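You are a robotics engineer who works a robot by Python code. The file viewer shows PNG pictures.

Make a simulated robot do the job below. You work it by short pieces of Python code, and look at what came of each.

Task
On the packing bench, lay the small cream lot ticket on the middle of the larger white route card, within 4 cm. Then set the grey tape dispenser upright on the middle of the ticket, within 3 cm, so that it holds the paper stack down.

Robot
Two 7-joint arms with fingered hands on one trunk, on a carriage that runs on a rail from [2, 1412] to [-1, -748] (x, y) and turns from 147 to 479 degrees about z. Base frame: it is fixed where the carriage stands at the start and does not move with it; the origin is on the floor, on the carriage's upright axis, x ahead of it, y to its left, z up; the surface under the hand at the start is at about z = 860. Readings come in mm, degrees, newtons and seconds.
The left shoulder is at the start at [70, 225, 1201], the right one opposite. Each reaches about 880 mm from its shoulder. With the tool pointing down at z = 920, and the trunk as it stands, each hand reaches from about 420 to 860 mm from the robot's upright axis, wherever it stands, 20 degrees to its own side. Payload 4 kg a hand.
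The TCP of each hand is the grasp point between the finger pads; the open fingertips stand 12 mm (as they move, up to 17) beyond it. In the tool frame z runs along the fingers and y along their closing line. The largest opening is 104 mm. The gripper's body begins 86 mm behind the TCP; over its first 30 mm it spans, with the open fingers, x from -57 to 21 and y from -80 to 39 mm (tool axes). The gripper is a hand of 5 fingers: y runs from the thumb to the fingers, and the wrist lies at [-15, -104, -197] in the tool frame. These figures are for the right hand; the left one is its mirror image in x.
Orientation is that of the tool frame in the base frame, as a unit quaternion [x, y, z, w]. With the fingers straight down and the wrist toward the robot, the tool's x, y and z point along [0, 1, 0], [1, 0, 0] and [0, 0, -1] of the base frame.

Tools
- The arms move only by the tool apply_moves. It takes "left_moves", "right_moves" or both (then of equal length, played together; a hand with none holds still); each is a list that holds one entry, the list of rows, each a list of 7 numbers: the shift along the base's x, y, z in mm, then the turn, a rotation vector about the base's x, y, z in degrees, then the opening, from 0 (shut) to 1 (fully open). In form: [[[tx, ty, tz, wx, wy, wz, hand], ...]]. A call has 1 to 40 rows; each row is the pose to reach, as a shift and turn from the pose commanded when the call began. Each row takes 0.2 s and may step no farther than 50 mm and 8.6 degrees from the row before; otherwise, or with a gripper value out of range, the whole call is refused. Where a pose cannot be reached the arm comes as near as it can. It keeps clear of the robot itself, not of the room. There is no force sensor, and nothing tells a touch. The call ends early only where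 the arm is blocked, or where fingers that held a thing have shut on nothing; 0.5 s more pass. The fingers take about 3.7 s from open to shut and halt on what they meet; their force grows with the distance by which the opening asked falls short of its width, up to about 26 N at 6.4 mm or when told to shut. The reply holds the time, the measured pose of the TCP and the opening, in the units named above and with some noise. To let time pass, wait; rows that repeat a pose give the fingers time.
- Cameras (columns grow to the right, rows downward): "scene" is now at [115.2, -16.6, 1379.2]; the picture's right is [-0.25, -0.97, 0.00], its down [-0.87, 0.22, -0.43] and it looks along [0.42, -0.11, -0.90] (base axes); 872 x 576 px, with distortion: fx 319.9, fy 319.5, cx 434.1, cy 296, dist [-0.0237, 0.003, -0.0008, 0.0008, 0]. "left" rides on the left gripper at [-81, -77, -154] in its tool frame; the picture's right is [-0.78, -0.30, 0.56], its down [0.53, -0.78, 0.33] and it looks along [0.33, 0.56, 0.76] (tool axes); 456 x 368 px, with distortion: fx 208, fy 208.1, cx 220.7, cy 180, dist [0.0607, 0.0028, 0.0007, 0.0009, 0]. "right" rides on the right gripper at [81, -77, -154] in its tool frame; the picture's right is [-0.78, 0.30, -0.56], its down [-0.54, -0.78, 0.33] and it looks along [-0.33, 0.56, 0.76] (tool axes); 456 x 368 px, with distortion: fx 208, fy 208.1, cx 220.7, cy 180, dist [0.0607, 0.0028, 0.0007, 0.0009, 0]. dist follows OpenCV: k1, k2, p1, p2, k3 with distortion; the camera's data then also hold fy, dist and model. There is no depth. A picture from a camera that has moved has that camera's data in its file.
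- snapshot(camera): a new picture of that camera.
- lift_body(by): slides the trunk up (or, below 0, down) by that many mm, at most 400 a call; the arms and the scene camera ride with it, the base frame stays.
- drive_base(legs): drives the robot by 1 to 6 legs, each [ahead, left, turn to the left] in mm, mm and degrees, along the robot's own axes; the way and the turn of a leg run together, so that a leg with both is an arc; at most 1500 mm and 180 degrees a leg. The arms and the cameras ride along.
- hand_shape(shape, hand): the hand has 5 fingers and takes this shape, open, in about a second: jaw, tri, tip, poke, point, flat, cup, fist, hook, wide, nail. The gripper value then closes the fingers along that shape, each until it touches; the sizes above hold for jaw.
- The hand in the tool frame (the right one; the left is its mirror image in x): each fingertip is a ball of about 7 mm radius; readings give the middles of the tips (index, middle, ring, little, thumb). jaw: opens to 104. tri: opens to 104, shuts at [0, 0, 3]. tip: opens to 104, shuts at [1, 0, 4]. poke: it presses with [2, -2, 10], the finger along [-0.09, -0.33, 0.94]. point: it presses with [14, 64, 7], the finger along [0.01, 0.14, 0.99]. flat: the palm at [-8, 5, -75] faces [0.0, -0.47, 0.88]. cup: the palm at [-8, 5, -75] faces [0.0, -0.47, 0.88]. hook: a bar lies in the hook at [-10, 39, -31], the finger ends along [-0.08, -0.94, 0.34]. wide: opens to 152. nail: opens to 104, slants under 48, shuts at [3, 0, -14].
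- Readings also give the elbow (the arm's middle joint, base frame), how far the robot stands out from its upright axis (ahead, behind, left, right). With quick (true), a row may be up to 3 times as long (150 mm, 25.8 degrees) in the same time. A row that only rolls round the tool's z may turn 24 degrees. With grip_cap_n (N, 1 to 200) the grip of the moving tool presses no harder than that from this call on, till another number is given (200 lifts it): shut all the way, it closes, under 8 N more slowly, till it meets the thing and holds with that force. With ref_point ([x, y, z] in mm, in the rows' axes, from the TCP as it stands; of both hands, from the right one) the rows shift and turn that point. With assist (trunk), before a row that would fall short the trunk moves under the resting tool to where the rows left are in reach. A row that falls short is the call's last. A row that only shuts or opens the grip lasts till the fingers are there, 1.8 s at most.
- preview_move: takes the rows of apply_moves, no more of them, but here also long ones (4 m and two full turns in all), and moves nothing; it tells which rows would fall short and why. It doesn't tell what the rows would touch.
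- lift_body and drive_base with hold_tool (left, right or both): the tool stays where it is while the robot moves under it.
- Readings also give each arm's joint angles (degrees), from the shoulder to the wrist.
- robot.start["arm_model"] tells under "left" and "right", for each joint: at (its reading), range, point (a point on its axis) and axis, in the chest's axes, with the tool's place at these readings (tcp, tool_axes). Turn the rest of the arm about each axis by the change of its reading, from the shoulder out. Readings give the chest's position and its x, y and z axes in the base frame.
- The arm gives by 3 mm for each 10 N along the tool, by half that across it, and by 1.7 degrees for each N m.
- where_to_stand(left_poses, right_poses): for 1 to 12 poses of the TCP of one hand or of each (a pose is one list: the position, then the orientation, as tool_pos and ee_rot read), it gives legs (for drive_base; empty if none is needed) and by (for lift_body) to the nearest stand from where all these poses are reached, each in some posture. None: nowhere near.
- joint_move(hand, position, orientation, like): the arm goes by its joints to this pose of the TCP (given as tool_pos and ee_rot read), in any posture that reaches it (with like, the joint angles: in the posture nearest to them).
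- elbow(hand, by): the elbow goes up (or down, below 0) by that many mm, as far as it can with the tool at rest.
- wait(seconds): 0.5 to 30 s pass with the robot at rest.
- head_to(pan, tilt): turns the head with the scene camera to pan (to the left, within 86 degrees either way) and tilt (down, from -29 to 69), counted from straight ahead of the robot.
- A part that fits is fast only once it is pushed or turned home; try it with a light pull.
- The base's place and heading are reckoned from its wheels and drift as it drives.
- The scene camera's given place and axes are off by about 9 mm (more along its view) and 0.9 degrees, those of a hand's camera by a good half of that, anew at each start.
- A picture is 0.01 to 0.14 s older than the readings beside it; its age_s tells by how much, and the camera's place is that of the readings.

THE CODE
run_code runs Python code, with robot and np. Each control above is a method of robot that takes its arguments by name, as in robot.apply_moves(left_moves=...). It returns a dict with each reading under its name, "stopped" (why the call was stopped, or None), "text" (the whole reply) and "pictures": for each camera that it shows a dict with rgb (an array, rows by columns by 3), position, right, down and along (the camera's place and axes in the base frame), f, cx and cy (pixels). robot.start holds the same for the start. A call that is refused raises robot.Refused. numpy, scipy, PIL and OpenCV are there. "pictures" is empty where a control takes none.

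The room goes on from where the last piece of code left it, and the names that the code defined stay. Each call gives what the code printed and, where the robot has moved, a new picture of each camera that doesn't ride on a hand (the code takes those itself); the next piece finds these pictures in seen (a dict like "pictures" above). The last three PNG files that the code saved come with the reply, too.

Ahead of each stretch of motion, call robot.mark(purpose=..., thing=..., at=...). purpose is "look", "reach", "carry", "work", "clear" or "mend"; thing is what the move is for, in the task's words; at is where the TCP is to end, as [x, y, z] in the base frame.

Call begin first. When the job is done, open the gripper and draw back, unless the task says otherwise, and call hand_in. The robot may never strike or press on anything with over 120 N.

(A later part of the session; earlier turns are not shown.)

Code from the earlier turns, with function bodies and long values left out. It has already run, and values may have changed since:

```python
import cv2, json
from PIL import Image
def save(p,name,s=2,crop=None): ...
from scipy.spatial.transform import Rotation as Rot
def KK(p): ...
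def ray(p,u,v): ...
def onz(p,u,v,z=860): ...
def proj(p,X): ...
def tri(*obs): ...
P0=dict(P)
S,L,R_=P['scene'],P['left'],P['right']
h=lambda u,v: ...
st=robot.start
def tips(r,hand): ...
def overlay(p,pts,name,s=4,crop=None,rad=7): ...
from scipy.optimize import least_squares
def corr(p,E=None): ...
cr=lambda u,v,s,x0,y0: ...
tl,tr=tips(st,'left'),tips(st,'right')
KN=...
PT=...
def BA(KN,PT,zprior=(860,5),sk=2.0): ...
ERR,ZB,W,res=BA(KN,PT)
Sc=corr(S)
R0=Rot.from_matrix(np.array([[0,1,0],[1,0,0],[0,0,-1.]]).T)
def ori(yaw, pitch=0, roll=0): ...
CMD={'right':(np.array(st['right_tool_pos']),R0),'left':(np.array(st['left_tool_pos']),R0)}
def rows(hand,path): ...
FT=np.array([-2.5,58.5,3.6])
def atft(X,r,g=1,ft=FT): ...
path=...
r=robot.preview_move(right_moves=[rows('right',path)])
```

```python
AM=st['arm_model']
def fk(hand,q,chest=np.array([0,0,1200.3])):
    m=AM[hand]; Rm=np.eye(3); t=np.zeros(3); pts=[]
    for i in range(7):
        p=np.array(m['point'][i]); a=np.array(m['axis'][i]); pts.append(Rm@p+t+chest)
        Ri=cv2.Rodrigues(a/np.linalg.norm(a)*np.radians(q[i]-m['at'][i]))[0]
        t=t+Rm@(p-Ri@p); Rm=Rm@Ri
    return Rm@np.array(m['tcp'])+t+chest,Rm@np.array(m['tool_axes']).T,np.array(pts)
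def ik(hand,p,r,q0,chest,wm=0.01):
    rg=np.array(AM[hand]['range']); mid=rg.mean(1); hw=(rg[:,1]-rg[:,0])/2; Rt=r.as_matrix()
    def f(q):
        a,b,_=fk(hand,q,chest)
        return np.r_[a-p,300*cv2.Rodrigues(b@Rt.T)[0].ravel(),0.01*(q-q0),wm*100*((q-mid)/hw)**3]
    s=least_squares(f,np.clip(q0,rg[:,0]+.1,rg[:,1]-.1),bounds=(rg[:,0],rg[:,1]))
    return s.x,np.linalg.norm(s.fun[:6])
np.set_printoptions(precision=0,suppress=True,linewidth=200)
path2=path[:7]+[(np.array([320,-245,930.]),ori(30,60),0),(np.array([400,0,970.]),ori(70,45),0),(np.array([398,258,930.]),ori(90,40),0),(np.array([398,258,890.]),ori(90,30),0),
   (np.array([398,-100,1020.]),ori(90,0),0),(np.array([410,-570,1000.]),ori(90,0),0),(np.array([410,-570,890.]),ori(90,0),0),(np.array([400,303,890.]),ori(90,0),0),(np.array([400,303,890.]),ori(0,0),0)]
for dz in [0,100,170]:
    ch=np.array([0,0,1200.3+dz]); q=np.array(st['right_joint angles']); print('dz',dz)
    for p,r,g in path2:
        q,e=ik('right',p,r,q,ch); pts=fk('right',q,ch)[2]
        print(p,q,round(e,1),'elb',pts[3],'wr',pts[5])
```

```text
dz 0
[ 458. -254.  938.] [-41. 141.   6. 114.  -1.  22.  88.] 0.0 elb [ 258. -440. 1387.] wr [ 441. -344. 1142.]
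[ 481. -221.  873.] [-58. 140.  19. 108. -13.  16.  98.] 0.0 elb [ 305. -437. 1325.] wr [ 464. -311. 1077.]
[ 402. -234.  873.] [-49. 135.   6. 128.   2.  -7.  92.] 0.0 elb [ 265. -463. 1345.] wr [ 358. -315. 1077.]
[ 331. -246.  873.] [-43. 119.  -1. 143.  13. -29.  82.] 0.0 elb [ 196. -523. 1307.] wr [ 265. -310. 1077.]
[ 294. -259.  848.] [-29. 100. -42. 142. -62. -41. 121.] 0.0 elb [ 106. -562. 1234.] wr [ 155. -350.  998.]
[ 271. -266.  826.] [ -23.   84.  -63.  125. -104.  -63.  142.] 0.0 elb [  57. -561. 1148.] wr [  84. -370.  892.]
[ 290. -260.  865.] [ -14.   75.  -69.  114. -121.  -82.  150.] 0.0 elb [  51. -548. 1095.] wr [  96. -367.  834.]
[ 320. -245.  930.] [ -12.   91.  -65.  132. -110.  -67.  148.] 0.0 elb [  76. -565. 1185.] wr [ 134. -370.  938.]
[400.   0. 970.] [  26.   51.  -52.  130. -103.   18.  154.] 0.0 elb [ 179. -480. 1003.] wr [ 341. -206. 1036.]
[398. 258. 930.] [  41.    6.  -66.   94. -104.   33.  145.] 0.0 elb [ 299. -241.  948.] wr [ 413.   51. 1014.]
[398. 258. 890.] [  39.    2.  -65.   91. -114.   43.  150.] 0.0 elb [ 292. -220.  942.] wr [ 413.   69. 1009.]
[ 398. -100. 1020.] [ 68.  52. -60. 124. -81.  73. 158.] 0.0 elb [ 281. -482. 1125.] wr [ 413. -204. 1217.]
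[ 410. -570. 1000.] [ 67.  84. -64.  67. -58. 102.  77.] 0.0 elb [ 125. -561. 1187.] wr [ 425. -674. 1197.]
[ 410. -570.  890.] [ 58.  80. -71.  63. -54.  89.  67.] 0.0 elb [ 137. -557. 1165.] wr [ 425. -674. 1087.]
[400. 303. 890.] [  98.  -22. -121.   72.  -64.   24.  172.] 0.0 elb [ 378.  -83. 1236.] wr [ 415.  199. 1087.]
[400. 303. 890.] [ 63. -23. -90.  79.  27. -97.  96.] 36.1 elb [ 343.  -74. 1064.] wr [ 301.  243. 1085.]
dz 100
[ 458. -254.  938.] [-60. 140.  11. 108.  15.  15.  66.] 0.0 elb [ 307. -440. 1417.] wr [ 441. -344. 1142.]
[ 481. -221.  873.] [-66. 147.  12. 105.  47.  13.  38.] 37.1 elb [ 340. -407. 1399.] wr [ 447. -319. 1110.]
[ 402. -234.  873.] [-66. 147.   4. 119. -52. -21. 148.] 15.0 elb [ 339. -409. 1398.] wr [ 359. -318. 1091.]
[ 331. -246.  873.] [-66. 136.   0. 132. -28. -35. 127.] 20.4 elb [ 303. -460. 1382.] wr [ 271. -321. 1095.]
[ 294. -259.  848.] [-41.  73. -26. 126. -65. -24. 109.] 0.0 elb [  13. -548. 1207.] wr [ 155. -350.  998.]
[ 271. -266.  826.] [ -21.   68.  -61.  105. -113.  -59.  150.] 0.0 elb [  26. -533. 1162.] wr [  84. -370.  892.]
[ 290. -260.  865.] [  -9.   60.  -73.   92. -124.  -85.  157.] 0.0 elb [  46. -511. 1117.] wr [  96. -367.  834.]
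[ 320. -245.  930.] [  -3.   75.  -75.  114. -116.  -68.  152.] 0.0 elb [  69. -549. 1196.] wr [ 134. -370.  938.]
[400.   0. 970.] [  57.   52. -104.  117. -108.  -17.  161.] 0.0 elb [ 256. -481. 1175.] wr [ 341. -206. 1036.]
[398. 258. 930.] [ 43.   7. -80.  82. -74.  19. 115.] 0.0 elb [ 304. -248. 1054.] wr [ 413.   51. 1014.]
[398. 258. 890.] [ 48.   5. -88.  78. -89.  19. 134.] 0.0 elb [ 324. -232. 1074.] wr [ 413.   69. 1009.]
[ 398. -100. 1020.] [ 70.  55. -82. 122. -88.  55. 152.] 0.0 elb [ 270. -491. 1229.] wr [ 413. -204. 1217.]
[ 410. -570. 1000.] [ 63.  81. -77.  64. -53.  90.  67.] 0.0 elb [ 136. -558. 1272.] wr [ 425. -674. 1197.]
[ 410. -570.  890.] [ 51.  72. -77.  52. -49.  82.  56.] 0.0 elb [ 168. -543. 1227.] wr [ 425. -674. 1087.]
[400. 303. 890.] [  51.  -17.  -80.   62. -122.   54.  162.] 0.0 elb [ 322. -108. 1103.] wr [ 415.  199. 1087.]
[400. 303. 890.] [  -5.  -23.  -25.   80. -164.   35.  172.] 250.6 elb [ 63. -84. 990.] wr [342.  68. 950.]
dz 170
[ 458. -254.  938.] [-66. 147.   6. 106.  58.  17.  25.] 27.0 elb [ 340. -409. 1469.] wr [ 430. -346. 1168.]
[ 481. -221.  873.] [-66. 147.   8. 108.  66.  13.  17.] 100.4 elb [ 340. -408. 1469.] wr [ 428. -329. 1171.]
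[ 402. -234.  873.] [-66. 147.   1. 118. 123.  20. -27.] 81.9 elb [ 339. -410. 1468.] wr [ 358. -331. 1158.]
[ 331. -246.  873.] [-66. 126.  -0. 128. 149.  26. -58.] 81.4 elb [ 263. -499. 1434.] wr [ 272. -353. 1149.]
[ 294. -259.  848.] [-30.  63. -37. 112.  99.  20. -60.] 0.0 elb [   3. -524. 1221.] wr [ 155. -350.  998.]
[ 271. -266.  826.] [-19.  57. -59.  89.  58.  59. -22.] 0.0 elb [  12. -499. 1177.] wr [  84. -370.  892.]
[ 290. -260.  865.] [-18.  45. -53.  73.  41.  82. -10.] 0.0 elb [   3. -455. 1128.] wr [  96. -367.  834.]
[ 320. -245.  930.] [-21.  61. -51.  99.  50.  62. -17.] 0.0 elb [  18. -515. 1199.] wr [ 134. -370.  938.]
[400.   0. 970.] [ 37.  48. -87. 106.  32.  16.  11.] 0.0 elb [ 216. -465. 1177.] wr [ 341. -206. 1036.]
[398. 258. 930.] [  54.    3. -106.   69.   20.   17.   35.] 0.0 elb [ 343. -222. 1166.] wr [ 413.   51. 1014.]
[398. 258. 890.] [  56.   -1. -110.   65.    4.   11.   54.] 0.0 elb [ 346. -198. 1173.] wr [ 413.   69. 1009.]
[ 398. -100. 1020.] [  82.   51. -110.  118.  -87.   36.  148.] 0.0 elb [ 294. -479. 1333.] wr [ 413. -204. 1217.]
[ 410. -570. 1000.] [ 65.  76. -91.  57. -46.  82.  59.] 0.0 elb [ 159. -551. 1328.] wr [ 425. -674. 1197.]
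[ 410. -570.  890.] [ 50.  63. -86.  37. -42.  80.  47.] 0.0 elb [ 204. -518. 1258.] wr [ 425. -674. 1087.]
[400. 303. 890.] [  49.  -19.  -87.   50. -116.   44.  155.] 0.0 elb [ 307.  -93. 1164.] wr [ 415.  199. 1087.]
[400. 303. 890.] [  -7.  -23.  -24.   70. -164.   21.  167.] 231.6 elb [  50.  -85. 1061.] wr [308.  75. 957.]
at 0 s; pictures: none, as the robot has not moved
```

```python
for dz in [0,100]:
    ch=np.array([0,0,1200.3+dz]); print('dz',dz)
    q=np.array([-18,45,-53,73,41,82,-10.]); out=[]
    for p,r,g in path2[6::-1]:
        q,e=ik('right',p,r,q,ch); pts=fk('right',q,ch)[2]; out.append((p,q,round(e,1),'elb',pts[3],'wr',pts[5]))
    for o in out[::-1]: print(*o)
    qh=out[-1][1]; q=out[0][1]
    for p,r,g in path2[7:-1]:
        q,e=ik('right',p,r,q,ch); pts=fk('right',q,ch)[2]; print(p,q,round(e,1),'elb',pts[3],'wr',pts[5])
    q0=np.array(st['right_joint angles'])
    for s in np.linspace(0,1,6):
        a,b,pts=fk('right',q0+(qh-q0)*s,ch); print('  ',round(s,1),a,np.round(b[:,2],2).tolist(),pts[3],pts[5])
Lc=corr(L);Rc=corr(R_)
def onx(p,u,v,x):
    o,d=ray(p,u,v); return o+d*(x-o[0])/d[0]
print('back edge',onz(Sc,*h(560,220),ZB),onz(Sc,*h(1138,138),ZB))
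for x in [700,800,900,1000]: print(x,onx(Sc,*h(150,15),x),onx(Lc,*h(200,190),x),onx(Rc,*h(880,200),x))
```

```text
dz 0
[ 458. -254.  938.] [-50. 121.  29. 114. 127. -33. -49.] 0.0 elb [ 221. -513. 1303.] wr [ 441. -344. 1142.]
[ 481. -221.  873.] [-64. 131.  31. 108. 132. -21. -53.] 0.0 elb [ 285. -475. 1286.] wr [ 464. -311. 1077.]
[ 402. -234.  873.] [-48. 141.   3. 128. 140.   9. -42.] 0.0 elb [ 281. -437. 1363.] wr [ 358. -315. 1077.]
[ 331. -246.  873.] [-45. 139.  -8. 143. 159.  30. -54.] 0.0 elb [ 266. -449. 1366.] wr [ 266. -310. 1077.]
[ 294. -259.  848.] [-18.  98. -52. 142. 119.  39. -61.] 0.0 elb [  92. -564. 1229.] wr [ 155. -350.  998.]
[ 271. -266.  826.] [-29.  84. -57. 125.  75.  63. -38.] 0.0 elb [  54. -561. 1148.] wr [  84. -370.  892.]
[ 290. -260.  865.] [-27.  73. -54. 114.  57.  78. -28.] 0.0 elb [  29. -545. 1092.] wr [  96. -367.  834.]
[ 320. -245.  930.] [-27.  91. -49. 132.  70.  68. -32.] 0.0 elb [  77. -565. 1186.] wr [ 134. -370.  938.]
[400.   0. 970.] [ 31.  53. -58. 130.  76. -14. -22.] 0.0 elb [ 190. -488. 1020.] wr [ 341. -206. 1036.]
[398. 258. 930.] [  74.    9. -104.   94.   75.    2.   -2.] 0.0 elb [ 394. -257. 1101.] wr [ 413.   51. 1014.]
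[398. 258. 890.] [  69.    6. -100.   91.   75.  -12.   -6.] 0.0 elb [ 387. -243. 1077.] wr [ 413.   69. 1009.]
[ 398. -100. 1020.] [ 86.  56. -82. 124. 105. -61. -24.] 0.0 elb [ 279. -494. 1188.] wr [ 413. -204. 1217.]
[ 410. -570. 1000.] [  79.   84.  -78.   67.  124. -101. -103.] 0.0 elb [ 125. -561. 1194.] wr [ 425. -674. 1197.]
[ 410. -570.  890.] [  62.   81.  -76.   63.  127.  -89. -114.] 0.0 elb [ 138. -557. 1169.] wr [ 425. -674. 1087.]
[400. 303. 890.] [ 66. -15. -84.  72.  68. -58.  -6.] 0.0 elb [ 367. -118. 1072.] wr [ 415.  199. 1087.]
   0.0 [ 373. -382. 1033.] [-0.0, 0.0, -1.0] [  60. -430. 1472.] [ 269. -397. 1231.]
   0.2 [ 405. -368. 1009.] [-0.05, -0.13, -0.99] [ 114. -449. 1453.] [ 316. -381. 1214.]
   0.4 [ 427. -345.  983.] [-0.07, -0.22, -0.97] [ 158. -467. 1423.] [ 357. -363. 1194.]
   0.6 [ 441. -315.  959.] [-0.08, -0.24, -0.97] [ 191. -483. 1386.] [ 391. -348. 1175.]
   0.8 [ 449. -283.  943.] [-0.07, -0.19, -0.98] [ 212. -499. 1345.] [ 419. -340. 1157.]
   1.0 [ 458. -254.  938.] [-0.02, -0.07, -1.0] [ 221. -513. 1303.] [ 441. -344. 1142.]
dz 100
[ 458. -254.  938.] [  79.   68. -105.  108.  100.  -40.  -40.] 0.0 elb [ 213. -532. 1267.] wr [ 441. -344. 1142.]
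[ 481. -221.  873.] [  85.   54. -124.   99.  108.  -25.  -44.] 0.0 elb [ 282. -490. 1271.] wr [ 464. -311. 1077.]
[ 402. -234.  873.] [  92.   59. -147.  114.  164.    9.  -91.] 41.5 elb [ 253. -512. 1291.] wr [ 349. -333. 1043.]
[ 331. -246.  873.] [  85.   71. -147.  130.  164.   33.  -91.] 32.9 elb [ 189. -543. 1273.] wr [ 242. -317. 1052.]
[ 294. -259.  848.] [-12.  80. -60. 126. 112.  33. -62.] 0.0 elb [  64. -557. 1225.] wr [ 155. -350.  998.]
[ 271. -266.  826.] [-26.  67. -55. 105.  64.  57. -29.] 0.0 elb [  14. -530. 1160.] wr [  84. -370.  892.]
[ 290. -260.  865.] [-23.  57. -53.  92.  47.  78. -17.] 0.0 elb [   2. -500. 1111.] wr [  96. -367.  834.]
[ 320. -245.  930.] [-19.  73. -56. 114.  60.  63. -25.] 0.0 elb [  44. -546. 1190.] wr [ 134. -370.  938.]
[400.   0. 970.] [ 44.  53. -88. 117.  48.   9.  -0.] 0.0 elb [ 224. -484. 1142.] wr [ 341. -206. 1036.]
[398. 258. 930.] [  64.    5. -109.   82.   41.   10.   22.] 0.0 elb [ 373. -239. 1145.] wr [ 413.   51. 1014.]
[398. 258. 890.] [  67.    1. -114.   78.   38.    5.   31.] 0.0 elb [ 380. -211. 1161.] wr [ 413.   69. 1009.]
[ 398. -100. 1020.] [ 122.   37. -147.  122.  -39.   16.  120.] 0.0 elb [ 315. -419. 1434.] wr [ 413. -204. 1217.]
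[ 410. -570. 1000.] [  95.   81. -116.   64.  -45.   86.   64.] 0.0 elb [ 144. -558. 1297.] wr [ 425. -674. 1197.]
[ 410. -570.  890.] [  66.   72. -102.   52.  -39.   78.   53.] 0.0 elb [ 180. -543. 1247.] wr [ 425. -674. 1087.]
[400. 303. 890.] [  55.  -16.  -86.   62. -117.   50.  165.] 0.0 elb [ 335. -110. 1120.] wr [ 415.  199. 1087.]
   0.0 [ 373. -382. 1133.] [-0.0, 0.0, -1.0] [  60. -430. 1572.] [ 269. -397. 1331.]
   0.2 [ 380. -442. 1109.] [0.07, 0.01, -1.0] [  12. -497. 1497.] [ 260. -454. 1298.]
   0.4 [ 386. -446. 1049.] [0.04, 0.05, -1.0] [   8. -543. 1406.] [ 275. -477. 1241.]
   0.6 [ 407. -397.  988.] [-0.03, 0.08, -1.0] [  49. -564. 1324.] [ 318. -460. 1183.]
   0.8 [ 433. -322.  950.] [-0.07, 0.04, -1.0] [ 125. -560. 1274.] [ 379. -411. 1148.]
   1.0 [ 458. -254.  938.] [-0.02, -0.07, -1.0] [ 213. -532. 1267.] [ 441. -344. 1142.]
back edge [982. 156. 858.] [ 979. -651.  858.]
700 [ 700.  278. 1192.] [ 700.    1. 1204.] [ 700. -632. 1147.]
800 [ 800.  330. 1159.] [ 800.   56. 1174.] [ 800. -713. 1138.]
900 [ 900.  383. 1126.] [ 900.  111. 1144.] [ 900. -795. 1129.]
1000 [1000.  435. 1093.] [1000.  166. 1115.] [1000. -876. 1120.]
at 0 s; pictures: none, as the robot has not moved
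```

```python
def ik2(hand,p,r,q0,chest,q2=45,w=0.1):
    rg=np.array(AM[hand]['range']); mid=rg.mean(1); hw=(rg[:,1]-rg[:,0])/2; Rt=r.as_matrix()
    sg=-1 if hand=='right' else 1
    def f(q):
        a,b,pts=fk(hand,q,chest)
        ax=pts[5]-pts[1]; ax/=np.linalg.norm(ax); e=pts[3]-pts[1]; e-=ax*(e@ax); e/=np.linalg.norm(e)
        out=np.cross([0,0,1.],ax)*sg+np.array([0,sg*0.3,0]); out/=np.linalg.norm(out)
        d=out*np.sin(np.radians(q2))+np.array([-.3,0,-1])*np.cos(np.radians(q2)); d-=ax*(d@ax); d/=np.linalg.norm(d)
        return np.r_[a-p,300*cv2.Rodrigues(b@Rt.T)[0].ravel(),0.002*(q-q0),5*(e-d),((q-mid)/hw)**5]
    s=least_squares(f,np.clip(q0,rg[:,0]+.1,rg[:,1]-.1),bounds=(rg[:,0],rg[:,1]))
    return s.x,np.linalg.norm(s.fun[:6])
for dz in [0,100]:
  for qs in ([30,50,-50,110,70,-70,0.],[30,50,-50,110,-110,70,160.]):
    ch=np.array([0,0,1200.3+dz]); print('dz',dz); q=np.array(qs); qh=None
    for p,r,g in path2[:-1]:
        q,e=ik2('right',p,r,q,ch,55); pts=fk('right',q,ch)[2]; print(p,q,round(e,1),'elb',pts[3],'wr',pts[5])
        if qh is None: qh=q
    q0=np.array(st['right_joint angles'])
    for s in np.linspace(0,1,6):
        a,b,pts=fk('right',q0+(qh-q0)*s,ch); print('  ',round(s,1),a,np.round(b[:,2],2).tolist(),pts[3],pts[5])
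```

```text
024.] wr [  96. -367.  834.]
[ 320. -245.  930.] [-59.  30.  18. 132. -15.  31.  45.] 0.0 elb [-170. -402. 1035.] wr [ 134. -370.  938.]
[400.   0. 970.] [ 16.  45. -39. 130.  78. -28. -31.] 0.0 elb [ 152. -454.  962.] wr [ 341. -206. 1036.]
[398. 258. 930.] [ 44.   7. -70.  94.  78. -30. -33.] 0.0 elb [ 311. -248.  961.] wr [ 413.   51. 1014.]
[398. 258. 890.] [ 45.   4. -71.  91.  68. -37. -26.] 0.0 elb [ 313. -232.  962.] wr [ 413.   69. 1009.]
[ 398. -100. 1020.] [ 51.  42. -40. 124.  91. -88. -20.] 0.0 elb [ 282. -445. 1051.] wr [ 413. -204. 1217.]
[ 410. -570. 1000.] [  31.   72.   -7.   67.  104. -115.  -97.] 0.0 elb [ 140. -548. 1120.] wr [ 425. -674. 1197.]
[ 410. -570.  890.] [  20.   64.   -2.   63.   95. -108. -106.] 0.0 elb [ 139. -531. 1068.] wr [ 425. -674. 1087.]
[400. 303. 890.] [ 56. -17. -71.  72.  56. -67. -12.] 0.0 elb [ 337. -106. 1025.] wr [ 415.  199. 1087.]
   0.0 [ 373. -382. 1033.] [-0.0, 0.0, -1.0] [  60. -430. 1472.] [ 269. -397. 1231.]
   0.2 [ 411. -405. 1016.] [0.06, -0.1, -0.99] [  53. -504. 1394.] [ 296. -409. 1208.]
   0.4 [ 435. -407.  989.] [0.04, -0.17, -0.99] [  63. -551. 1299.] [ 328. -411. 1186.]
   0.6 [ 449. -381.  960.] [-0.02, -0.18, -0.98] [  90. -565. 1197.] [ 364. -401. 1166.]
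   0.8 [ 457. -327.  940.] [-0.05, -0.15, -0.99] [ 132. -545. 1102.] [ 402. -379. 1151.]
   1.0 [ 458. -254.  938.] [-0.02, -0.07, -1.0] [ 183. -494. 1024.] [ 441. -344. 1142.]
dz 0
[ 458. -254.  938.] [ 27.  53. -20. 114. -97.  86. 147.] 0.0 elb [ 183. -493. 1024.] wr [ 441. -344. 1142.]
[ 481. -221.  873.] [  27.   47.  -28.  108. -105.   80.  144.] 0.0 elb [ 196. -467.  997.] wr [ 464. -311. 1077.]
[ 402. -234.  873.] [   4.   50.  -10.  128. -117.   78.  165.] 0.0 elb [ 103. -484.  981.] wr [ 358. -315. 1077.]
[ 331. -246.  873.] [ -18.   35.   10.  143. -132.   87.  172.] 0.1 elb [   3. -422.  931.] wr [ 266. -311. 1077.]
[ 294. -259.  848.] [ -57.   32.   22.  142. -122.   34.  152.] 0.0 elb [-158. -410. 1029.] wr [ 155. -350.  998.]
[ 271. -266.  826.] [ -66.   71.  -12.  125. -116.  -48.  149.] 0.5 elb [ -27. -545. 1136.] wr [  84. -370.  891.]
[ 290. -260.  865.] [ -55.   51.  -10.  114. -147.  -59.  172.] 0.1 elb [ -96. -488. 1061.] wr [  96. -367.  834.]
[ 320. -245.  930.] [ -66.   57.    8.  131. -139.  -38.  172.] 6.2 elb [ -88. -512. 1108.] wr [ 137. -366.  934.]
[400.   0. 970.] [  15.   44.  -38.  130. -102.   28.  148.] 0.0 elb [ 151. -452.  960.] wr [ 341. -206. 1036.]
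[398. 258. 930.] [  44.    7.  -70.   94. -103.   30.  147.] 0.0 elb [ 311. -248.  960.] wr [ 413.   51. 1014.]
[398. 258. 890.] [  44.    4.  -71.   91. -112.   38.  154.] 0.0 elb [ 312. -232.  961.] wr [ 413.   69. 1009.]
[ 398. -100. 1020.] [ 51.  43. -40. 124. -89.  88. 160.] 0.0 elb [ 282. -445. 1051.] wr [ 413. -204. 1217.]
[ 410. -570. 1000.] [-66.  97.  61.  67. -50.  98.  74.] 0.1 elb [ 126. -561. 1215.] wr [ 425. -674. 1197.]
[ 410. -570.  890.] [-66. 104.  33.  63. -34.  81.  58.] 0.3 elb [ 161. -553. 1222.] wr [ 425. -674. 1087.]
[400. 303. 890.] [-66. 147.  59. 126. -78.  12. 172.] 297.6 elb [ 343. -396. 1311.] wr [ 383. -108. 1174.]
   0.0 [ 373. -382. 1033.] [-0.0, 0.0, -1.0] [  60. -430. 1472.] [ 269. -397. 1231.]
   0.2 [ 410. -288. 1058.] [0.15, 0.34, -0.93] [  53. -504. 1394.] [ 296. -409. 1208.]
   0.4 [ 391. -232. 1067.] [0.07, 0.51, -0.86] [  63. -551. 1299.] [ 328. -411. 1186.]
   0.6 [ 376. -221. 1034.] [-0.03, 0.44, -0.9] [  90. -565. 1197.] [ 364. -401. 1166.]
   0.8 [ 403. -235.  979.] [-0.03, 0.21, -0.98] [ 132. -545. 1102.] [ 402. -379. 1150.]
   1.0 [ 458. -254.  938.] [-0.02, -0.07, -1.0] [ 183. -493. 1024.] [ 441. -344. 1142.]
dz 100
[ 458. -254.  938.] [ 17.  49. -21. 108.  75. -77. -42.] 0.0 elb [ 154. -476. 1086.] wr [ 441. -344. 1142.]
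[ 481. -221.  873.] [ 21.  44. -32.  99.  70. -69. -45.] 0.0 elb [ 176. -452. 1069.] wr [ 464. -311. 1077.]
[ 402. -234.  873.] [ -2.  48. -18. 118.  56. -64. -22.] 0.0 elb [  79. -472. 1066.] wr [ 358. -315. 1077.]
[ 331. -246.  873.] [-25.  48.  -7. 131.  39. -59.  -2.] 0.0 elb [  -9. -476. 1084.] wr [ 266. -310. 1077.]
[ 294. -259.  848.] [-52.  38.   5. 126.  58. -16. -33.] 0.0 elb [-128. -437. 1122.] wr [ 155. -350.  998.]
[ 271. -266.  826.] [-53.  31.   0. 105.  -3.  34.  21.] 0.0 elb [-149. -403. 1109.] wr [  84. -370.  892.]
[ 290. -260.  865.] [-43.  34. -11.  92.  13.  64.   8.] 0.0 elb [-107. -413. 1078.] wr [  96. -367.  834.]
[ 320. -245.  930.] [-51.  36.   2. 114.   1.  40.  23.] 0.0 elb [-130. -424. 1111.] wr [ 134. -369.  938.]
[400.   0. 970.] [ 10.  43. -45. 117. -78.  21. 114.] 0.0 elb [ 129. -446. 1048.] wr [ 341. -206. 1036.]
[398. 258. 930.] [ 39.   6. -74.  82. -81.  24. 117.] 0.0 elb [ 286. -242. 1038.] wr [ 413.   51. 1014.]
[398. 258. 890.] [ 39.   3. -75.  78. -99.  29. 132.] 0.0 elb [ 288. -225. 1039.] wr [ 413.   69. 1009.]
[ 398. -100. 1020.] [  35.   41.  -39.  122. -101.   83.  149.] 0.0 elb [ 234. -440. 1093.] wr [ 413. -204. 1217.]
[ 410. -570. 1000.] [-66. 102.  37.  64. -36.  82.  60.] 0.2 elb [ 154. -554. 1320.] wr [ 425. -674. 1197.]
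[ 410. -570.  890.] [-66. 118.   0.  67.  -1.  63.  36.] 33.3 elb [ 222. -526. 1346.] wr [ 401. -654. 1113.]
[400. 303. 890.] [-66. 147.  50. 129.  69.  -8.  20.] 343.8 elb [ 343. -397. 1408.] wr [ 371. -127. 1237.]
   0.0 [ 373. -382. 1133.] [-0.0, 0.0, -1.0] [  60. -430. 1572.] [ 269. -397. 1331.]
   0.2 [ 413. -408. 1104.] [0.06, -0.12, -0.99] [  61. -507. 1490.] [ 300. -415. 1298.]
   0.4 [ 439. -415. 1063.] [0.05, -0.19, -0.98] [  72. -554. 1389.] [ 333. -420. 1260.]
   0.6 [ 453. -394. 1013.] [-0.0, -0.22, -0.98] [  93. -564. 1279.] [ 369. -412. 1219.]
   0.8 [ 459. -339.  967.] [-0.03, -0.18, -0.98] [ 122. -537. 1175.] [ 405. -387. 1179.]
   1.0 [ 458. -254.  938.] [-0.02, -0.07, -1.0] [ 154. -476. 1086.] [ 441. -344. 1142.]
dz 100
[ 458. -254.  938.] [  17.   49.  -21.  108. -105.   77.  138.] 0.0 elb [ 154. -476. 1086.] wr [ 441. -344. 1142.]
[ 481. -221.  873.] [  21.   43.  -31.   99. -110.   70.  135.] 0.0 elb [ 176. -451. 1068.] wr [ 464. -311. 1077.]
[ 402. -234.  873.] [  -3.   47.  -17.  118. -124.   64.  157.] 0.0 elb [  78. -469. 1063.] wr [ 358. -315. 1077.]
[ 331. -246.  873.] [ -26.   42.   -3.  131. -140.   63.  172.] 0.0 elb [ -23. -450. 1062.] wr [ 266. -311. 1077.]
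[ 294. -259.  848.] [ -52.   37.    6.  126. -121.   17.  144.] 0.0 elb [-131. -431. 1118.] wr [ 155. -350.  998.]
[ 271. -266.  826.] [ -50.   48.  -16.  105. -147.  -39.  172.] 0.1 elb [ -95. -474. 1137.] wr [  84. -370.  892.]
[ 290. -260.  865.] [ -35.   48.  -31.   92. -147.  -70.  172.] 0.1 elb [ -52. -471. 1099.] wr [  96. -367.  834.]
[ 320. -245.  930.] [ -47.   57.  -16.  114. -143.  -47.  172.] 0.1 elb [ -58. -506. 1156.] wr [ 134. -369.  938.]
[400.   0. 970.] [  47.   53.  -92.  117. -123.  -11.  172.] 0.2 elb [ 232. -484. 1150.] wr [ 341. -206. 1036.]
[398. 258. 930.] [  77.   -1. -127.   83.  -92.  -25.  172.] 6.6 elb [ 398. -201. 1214.] wr [ 406.   51. 1016.]
[398. 258. 890.] [  75.   -3. -125.   79.  -93.  -13.  172.] 4.7 elb [ 393. -189. 1200.] wr [ 408.   69. 1010.]
[ 398. -100. 1020.] [  35.   41.  -39.  122. -101.   83.  149.] 0.0 elb [ 234. -440. 1094.] wr [ 413. -204. 1217.]
[ 410. -570. 1000.] [-66. 102.  37.  64. -36.  82.  60.] 0.2 elb [ 154. -554. 1320.] wr [ 425. -674. 1197.]
[ 410. -570.  890.] [-66. 118.   0.  67.  -1.  63.  36.] 33.3 elb [ 222. -526. 1346.] wr [ 401. -654. 1113.]
[400. 303. 890.] [-66. 147.  50. 129.  69.  -8.  20.] 343.8 elb [ 343. -397. 1408.] wr [ 371. -127. 1237.]
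   0.0 [ 373. -382. 1133.] [-0.0, 0.0, -1.0] [  60. -430. 1572.] [ 269. -397. 1331.]
   0.2 [ 414. -302. 1142.] [0.15, 0.29, -0.94] [  61. -507. 1490.] [ 300. -415. 1298.]
   0.4 [ 406. -252. 1132.] [0.11, 0.45, -0.89] [  72. -554. 1389.] [ 333. -420. 1260.]
   0.6 [ 399. -238. 1082.] [0.04, 0.4, -0.91] [  93. -564. 1279.] [ 369. -412. 1219.]
   0.8 [ 420. -244. 1007.] [0.02, 0.2, -0.98] [ 122. -537. 1175.] [ 405. -387. 1179.]
   1.0 [ 458. -254.  938.] [-0.02, -0.07, -1.0] [ 154. -476. 1086.] [ 441. -344. 1142.]
at 0 s; pictures: none, as the robot has not moved
```

```python
hov=atft([496,-180,915],ori(70,-4))
robot.mark(purpose='reach',thing='lot ticket',at=[float(v) for v in hov[0]])
r=robot.lift_body(by=100,hold_tool='both'); print(r['text'])
ch=np.array(r['chest position']); q0=np.array(r['right_joint angles'])
qh,e=ik2('right',hov[0],hov[1],np.array([17,49,-21,108,75,-77,-42.]),ch,58); print(qh,e)
for s in np.linspace(0,1,11):
    a,b,pts=fk('right',q0+(qh-q0)*s,ch); print('  ',round(s,1),a,a+b@FT,a+b@[0,-60,2],pts[3],pts[5])
```

```text
t: 2.0
left_tool_pos: [625.0, 3.2, 1084.3]
left_ee_rot: [0.707, 0.707, 0.0, 0.0]
left_gripper_width: 103.2
left_shape: jaw
left_fingertips: [[-5.8, 57.6, 3.5], [11.2, 58.9, 3.7], [27.9, 59.6, -0.2], [43.5, 57.2, -18.4], [-0.1, -58.9, 2.3]]
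left_joint angles: [59.7, 9.0, -51.8, 89.7, 23.3, -97.0, 51.3]
left_elbow: [366.6, 261.6, 1141.5]
right_tool_pos: [372.4, -382.2, 1034.9]
right_ee_rot: [0.707, 0.707, 0.0, 0.0]
right_gripper_width: 103.9
right_shape: jaw
right_fingertips: [[6.2, 57.7, 3.0], [-10.9, 59.1, 4.3], [-28.9, 58.3, 0.0], [-43.1, 56.8, -19.5], [0.4, -59.2, 1.5]]
right_joint angles: [5.8, 116.4, -39.6, 138.3, 32.4, -29.0, 81.8]
right_elbow: [72.6, -533.7, 1443.7]
trunk travel left (down, up): [-796.0, 144.0]
robot x, y, heading: [1.7, -2.6, 0.2]
stands out: [701.0, 228.0, 1632.0, 968.0]
chest position: [-0.3, -0.7, 1302.3]
chest axes: [[1.0, 0.0, 0.0001], [0.0, 1.0, 0.0], [-0.0001, 0.0, 1.0]]
head pan, tilt: [-14.3, 64.2]
[ 22.  48. -30. 104.  74. -73. -41.] 0.0001543416998083989
   0.0 [ 373. -383. 1034.] [ 432. -386. 1031.] [ 313. -383. 1032.] [  71. -536. 1443.] [ 269. -398. 1231.]
   0.1 [ 392. -392. 1022.] [ 450. -392. 1019.] [ 332. -395. 1020.] [  72. -550. 1406.] [ 286. -401. 1219.]
   0.2 [ 407. -397. 1009.] [ 466. -393. 1005.] [ 348. -404. 1007.] [  75. -560. 1367.] [ 304. -402. 1207.]
   0.3 [ 420. -397.  994.] [ 478. -389.  989.] [ 361. -408.  995.] [  81. -565. 1328.] [ 322. -400. 1195.]
   0.4 [ 431. -391.  979.] [ 488. -378.  971.] [ 373. -407.  982.] [  89. -565. 1289.] [ 341. -397. 1184.]
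   0.5 [ 440. -379.  964.] [ 495. -361.  954.] [ 385. -401.  970.] [  99. -561. 1251.] [ 360. -391. 1173.]
   0.6 [ 448. -361.  950.] [ 500. -336.  938.] [ 396. -390.  958.] [ 112. -552. 1214.] [ 379. -383. 1162.]
   0.7 [ 456. -337.  938.] [ 503. -305.  924.] [ 409. -374.  947.] [ 126. -538. 1180.] [ 399. -373. 1152.]
   0.8 [ 462. -308.  929.] [ 503. -268.  915.] [ 422. -352.  938.] [ 141. -520. 1147.] [ 418. -359. 1142.]
   0.9 [ 469. -273.  924.] [ 501. -226.  912.] [ 437. -324.  930.] [ 158. -498. 1118.] [ 438. -343. 1134.]
   1.0 [ 474. -234.  923.] [ 496. -180.  915.] [ 453. -290.  925.] [ 175. -473. 1093.] [ 457. -324. 1127.]
at 2 s; pictures: scene
```

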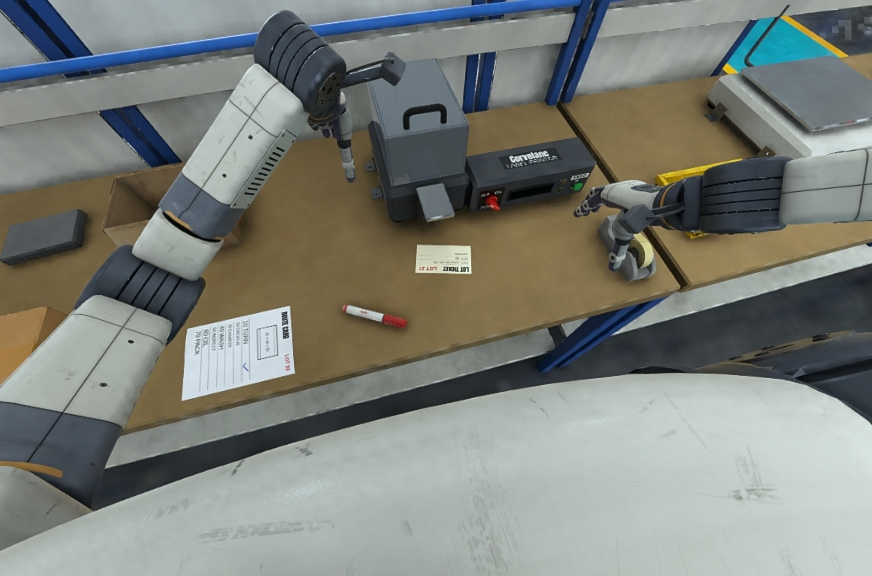

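```python
def snap(c):
    p=robot.snapshot(camera=c)['pictures'][c]; p['cam']=c; return p
S1=snap('scene'); r1=r
hov=atft([486,-180,915],ori(70,-4))
qh,e=ik2('right',hov[0],hov[1],qh,ch,58)
robot.mark(purpose='reach',thing='lot ticket',at=[float(v) for v in hov[0]])
r=robot.joint_move(hand='right',position=[float(v) for v in hov[0]],orientation=[float(v) for v in hov[1].as_quat()],like=[float(v) for v in qh]); print(r['text'])
r2=r; CMD['right']=(hov[0],hov[1])
np.set_printoptions(precision=1,suppress=True,linewidth=200)
print(hov[0],hov[1].as_quat().round(3).tolist()); print(tips(r,'right'))
S2,R2,L2=snap('scene'),snap('right'),snap('left')
save(R2,'r.png',3); save(S2,'s.png',4,(380,160,740,380)); save(L2,'l.png',2)
```

```text
t: 5.1
left_tool_pos: [625.0, 3.1, 1084.5]
left_ee_rot: [0.707, 0.707, 0.0, 0.0]
left_gripper_width: 103.2
left_shape: jaw
left_fingertips: [[-5.8, 57.6, 3.5], [11.2, 58.9, 3.7], [27.9, 59.6, -0.2], [43.5, 57.2, -18.4], [-0.1, -58.9, 2.3]]
left_joint angles: [59.8, 8.9, -51.7, 89.7, 23.3, -97.1, 51.3]
left_elbow: [367.3, 262.0, 1141.0]
right_tool_pos: [463.7, -234.3, 922.9]
right_ee_rot: [0.174, 0.984, -0.033, -0.007]
right_gripper_width: 103.9
right_shape: jaw
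right_fingertips: [[6.2, 57.7, 3.0], [-10.9, 59.1, 4.3], [-28.9, 58.3, 0.0], [-43.1, 56.8, -19.5], [0.4, -59.2, 1.5]]
right_joint angles: [20.3, 49.1, -28.2, 106.5, 74.0, -72.7, -40.5]
right_elbow: [166.4, -476.6, 1091.3]
trunk travel left (down, up): [-796.0, 144.0]
robot x, y, heading: [1.7, -2.6, 0.2]
stands out: [701.0, 228.0, 1632.0, 968.0]
chest position: [-0.5, -0.6, 1300.4]
chest axes: [[1.0, 0.0, 0.0], [0.0, 1.0, 0.0001], [0.0, -0.0001, 1.0]]
head pan, tilt: [-14.3, 64.2]
[ 463.8 -233.7  922.7] [0.174, 0.984, -0.034, -0.006]
[[ 477.5 -178.3  916. ]
 [ 494.  -182.9  914.6]
 [ 510.8 -189.6  918.9]
 [ 524.1 -194.6  938.4]
 [ 443.  -289.7  925.4]]
at 5 s; pictures: scene, r.png, s.png, l.png
```

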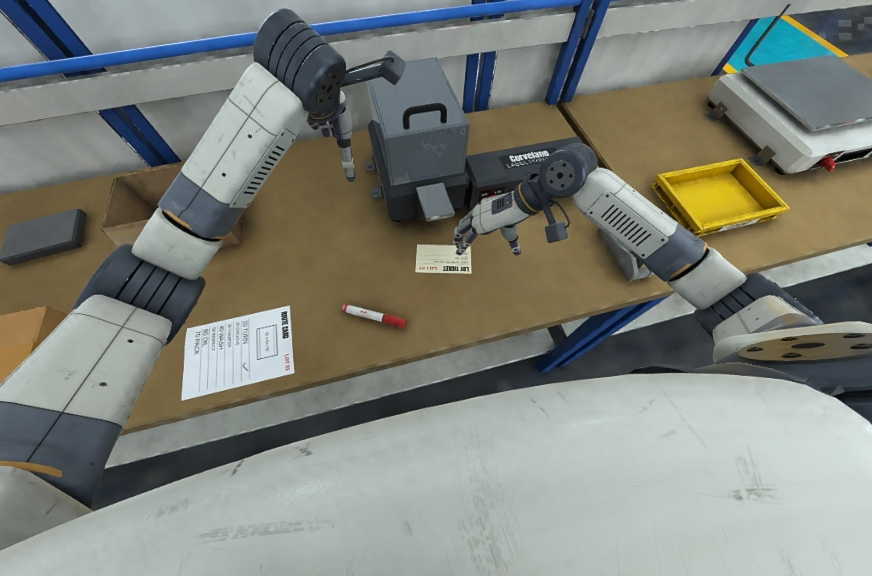

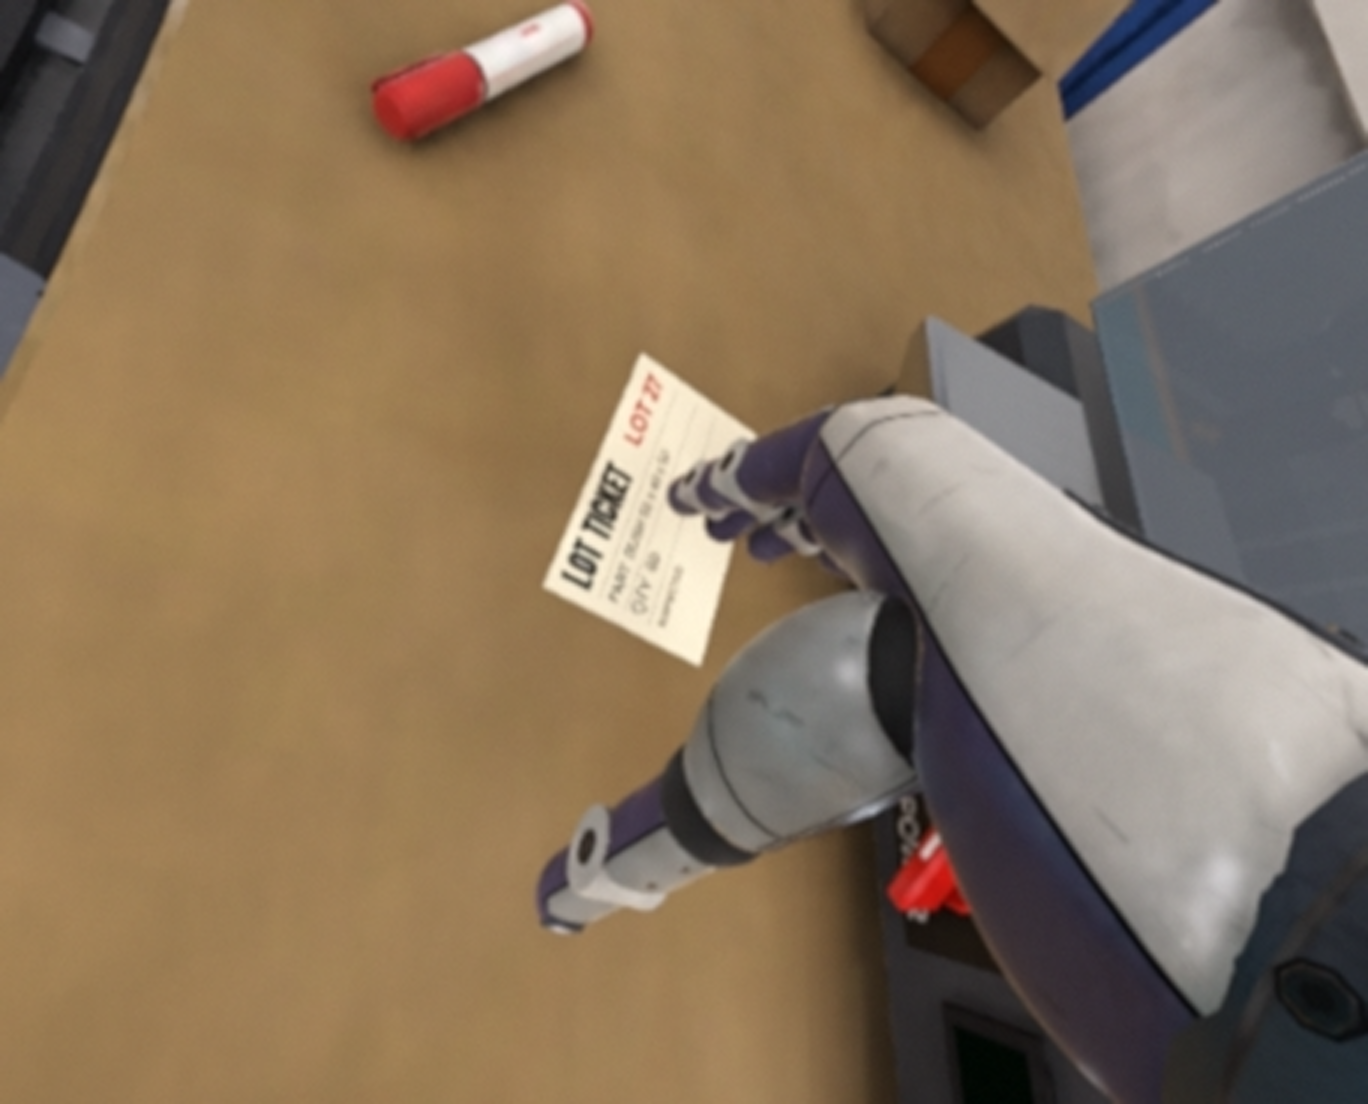

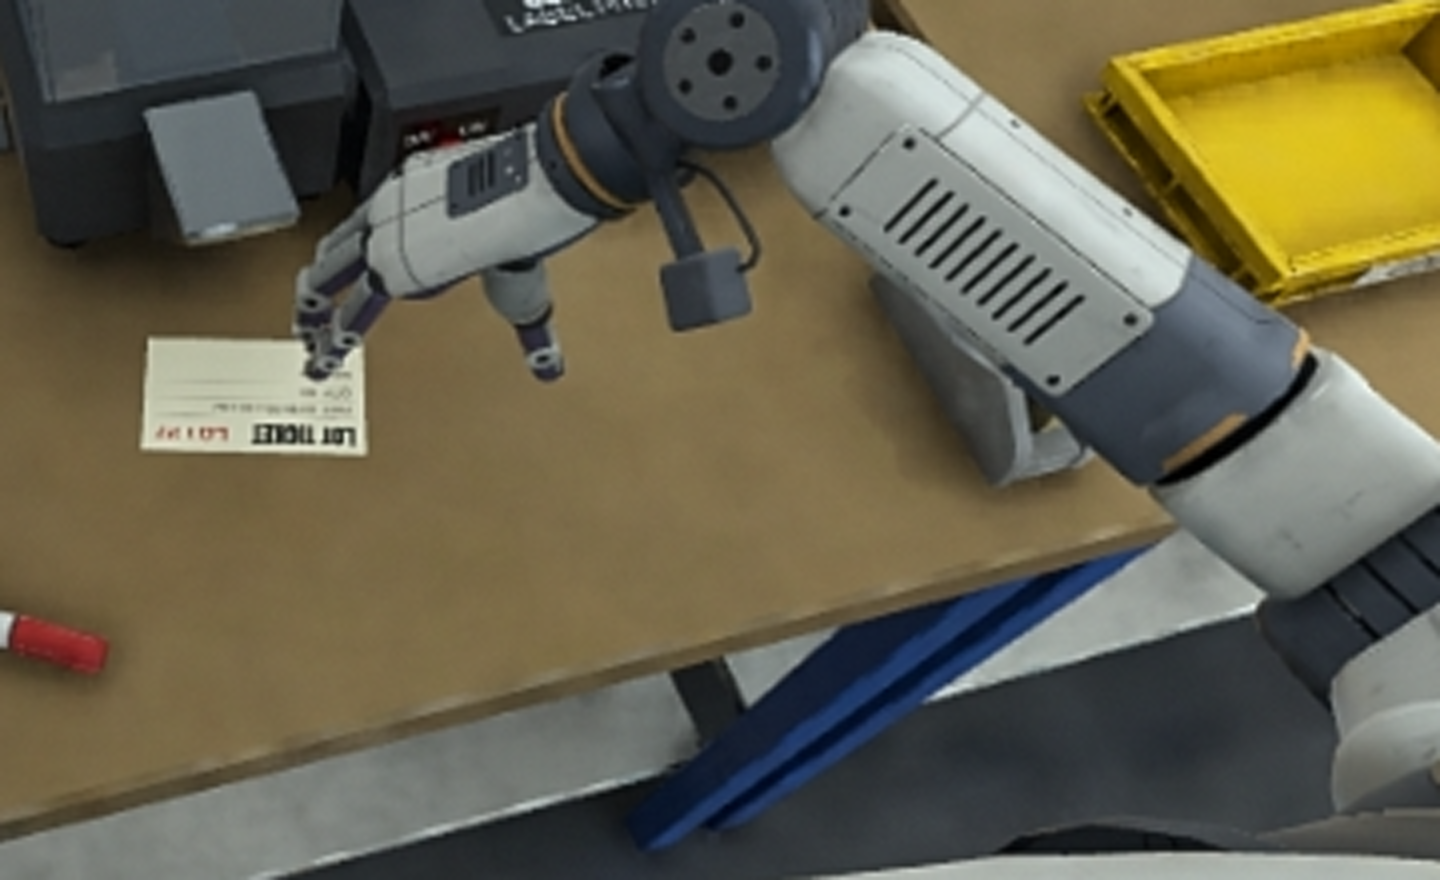

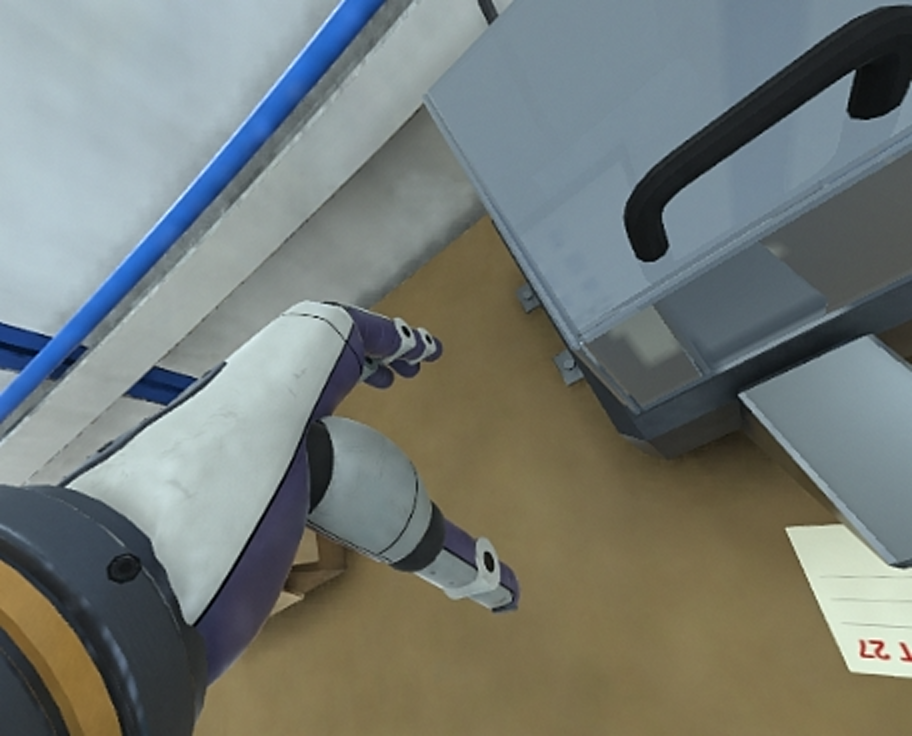

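```python
t2=tips(r2,'right')
KN+= [(S2,cr(318,368,4,380,160),t2[0]),(S2,cr(548,368,4,380,160),t2[4])]
c3=lambda u,v:cr(u,v,3,0,0); c4=lambda u,v:cr(u,v,4,380,160)
PT['tBL'][1].extend([(R2,c3(642,351)),(S2,c4(141,450))])
PT['tBR'][1].extend([(R2,c3(542,585)),(S2,c4(367,457))])
PT['tTR'][1].extend([(R2,c3(699,667))])
PT['tTL'][1].extend([(S2,c4(148,337))])
PT['pfl'][1].extend([(R2,c3(926,317)),(S2,c4(188,244))])
PT['knob'][1].extend([(R2,c3(896,897))])
ERR,ZB,W,res=BA(KN,PT)
print({k:v.round(2).tolist() for k,v in ERR.items()})
for n in W: print(n,W[n])
print(res)
Rc=corr(R2); print([onz(Rc,*c3(*q),ZB) for q in [(172,0),(100,170),(50,280),(0,385)]])
Sc=corr(S2); print([onz(Sc,*c4(*q),ZB) for q in [(0,822),(600,660),(1100,533),(0,838),(600,677),(1100,548)]])
```

```text
cost 29.060089521287843 n 138 zb 860.9351265985335 +- 1.8863970449973906
{'scene': [3.9, -9.46, 7.08, 0.52, 0.79, 0.11], 'left': [-3.11, -5.58, -7.51, 0.12, -0.36, -0.32], 'right': [2.54, 1.99, 9.5, -0.42, -0.12, 0.33]}
tTL [ 559.4 -102.6  860.9]
tTR [ 524.5 -222.7  861. ]
tBR [ 452.1 -201.7  861. ]
tBL [487.5 -81.3 861. ]
pbl [ 618.1 -118.7  977.5]
pbr [ 617.6 -176.4  977.9]
pfl [ 532.6 -119.5  974.5]
lfl [ 629.7  -72.  1096.9]
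lbl [ 863.3  -70.5 1092.7]
b1 [745.6 -37.7 858.5]
b2 [846.3 -36.7 859.6]
dTL [ 605.3 -336.8  925.8]
dBL [ 604.2 -336.1  898. ]
knob [ 577.2 -299.9  906.5]
corner [ 304.1 -643.6  860.8]
[ 0.8 -1.9  0.9  0.9  1.4  0.2 -1.  -1.9 -1.9  0.4 -1.  -0.9  0.8  0.7  2.4 -1.2 -0.3  1.   0.2  0.3 -0.6 -0.1 -0.5 -0.3 -0.3  1.   1.   0.6  0.6  0.8  0.7  0.5  0.4  0.2  0.7 -0.1  0.1 -0.2  0.5
 -0.7 -1.1  0.   0.3  0.   0.1  0.5  1.   1.2 -1.3  0.4  0.3 -0.1  0.3 -0.1  0.5  0.2  0.1 -0.2 -0.2 -0.4  0.2  0.1  0.1 -0.2  0.9  0.6  0.5  0.4 -0.4  0.1  0.   0.6 -0.4  0.  -0.   0.5 -0.4 -1.
  0.2  0.1  0.  -0.4  0.3 -0.6  0.5 -0.  -0.9  0.1 -0.  -0.   0.  -0.1  0.   0.  -0.  -0.3  0.   0.4 -0.1 -0.7 -0.  -1.  -2.1 -0.7 -0.   0.3 -0.1  0.7  0.3 -0.7 -0.  -0.1 -0.   0.1 -0.   0.3  0.
 -0.3  0.1  0.   0.4  0.3 -0.3  0.1  1.1  0.6 -0.7  0.2  0.4  0.3  0.2  0.2 -0.3 -0.2  0.  -2.6 -0.8  0.8]
[array([303.9, -26. , 860.9]), array([ 303.7, -101.1,  860.9]), array([ 303.6, -141.9,  860.9]), array([ 303.6, -175.8,  860.9])]
[array([299.4,  33.1, 860.9]), array([ 304.9, -281.9,  860.9]), array([ 304.7, -578.5,  860.9]), array([291.7,  34.5, 860.9]), array([ 296.2, -278.3,  860.9]), array([ 296.5, -573.5,  860.9])]
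at 5 s; pictures: none, as the robot has not moved
```

```python
from scipy.spatial.transform import Slerp
from scipy.interpolate import PchipInterpolator
def rep(r,hand='right'):
    p,q=CMD[hand]
    print('stopped',r['stopped'],'t',r['t'],'pos',r[hand+'_tool_pos'],'err',np.array(r[hand+'_tool_pos'])-p,'roterr',np.degrees((Rot.from_quat(r[hand+'_ee_rot'])*q.inv()).as_rotvec()),'w',r[hand+'_gripper_width'])
    print(' tips',r[hand+'_fingertips']); print(' base',tips(r,hand).round(1).tolist()); print(' q',r[hand+'_joint angles'],'elbow',r[hand+'_elbow'],'chest',r['chest position'])
def go(right=None,left=None,**kw):
    a={}
    if right: a['right_moves']=[rows('right',right)]
    if left: a['left_moves']=[rows('left',left)]
    r=robot.apply_moves(**a,**kw)
    for hd,pa in (('right',right),('left',left)):
        if pa: CMD[hd]=(np.array(pa[-1][0]),pa[-1][1]); rep(r,hd)
    if r['stopped']: print(r['text'])
    return r
def pv(right=None,left=None):
    a={}
    if right: a['right_moves']=[rows('right',right)]
    if left: a['left_moves']=[rows('left',left)]
    print(robot.preview_move(**a)['text'])
def mk(purpose,thing,p): robot.mark(purpose=purpose,thing=thing,at=[float(v) for v in p])
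o=ori(70,-4)
path=[atft(x,o) for x in ([490,-176,904],[496,-170,888],[500,-167,876],[501,-166,870],[501,-166,867.5],[501,-166,866])]
mk('reach','lot ticket',path[-1][0])
r=go(right=path)
R3=snap('right'); save(R3,'r.png',3)
```

```text
stopped None t 6.6 pos [478.8, -219.0, 875.1] err [0.  0.7 1.4] roterr [ 0.4 -0.1  0.1] w 103.7
 tips [[6.2, 57.7, 3.0], [-10.9, 59.1, 4.3], [-28.9, 58.3, 0.0], [-43.1, 56.8, -19.5], [0.4, -59.2, 1.5]]
 base [[492.5, -162.9, 868.5], [509.1, -167.5, 867.1], [525.8, -174.2, 871.4], [539.1, -179.3, 890.9], [458.2, -274.5, 877.3]]
 q [20.7, 43.8, -31.7, 99.0, 70.4, -69.0, -44.5] elbow [177.4, -454.9, 1072.1] chest [-1.0, -0.5, 1300.5]
at 7 s; pictures: scene, r.png
```

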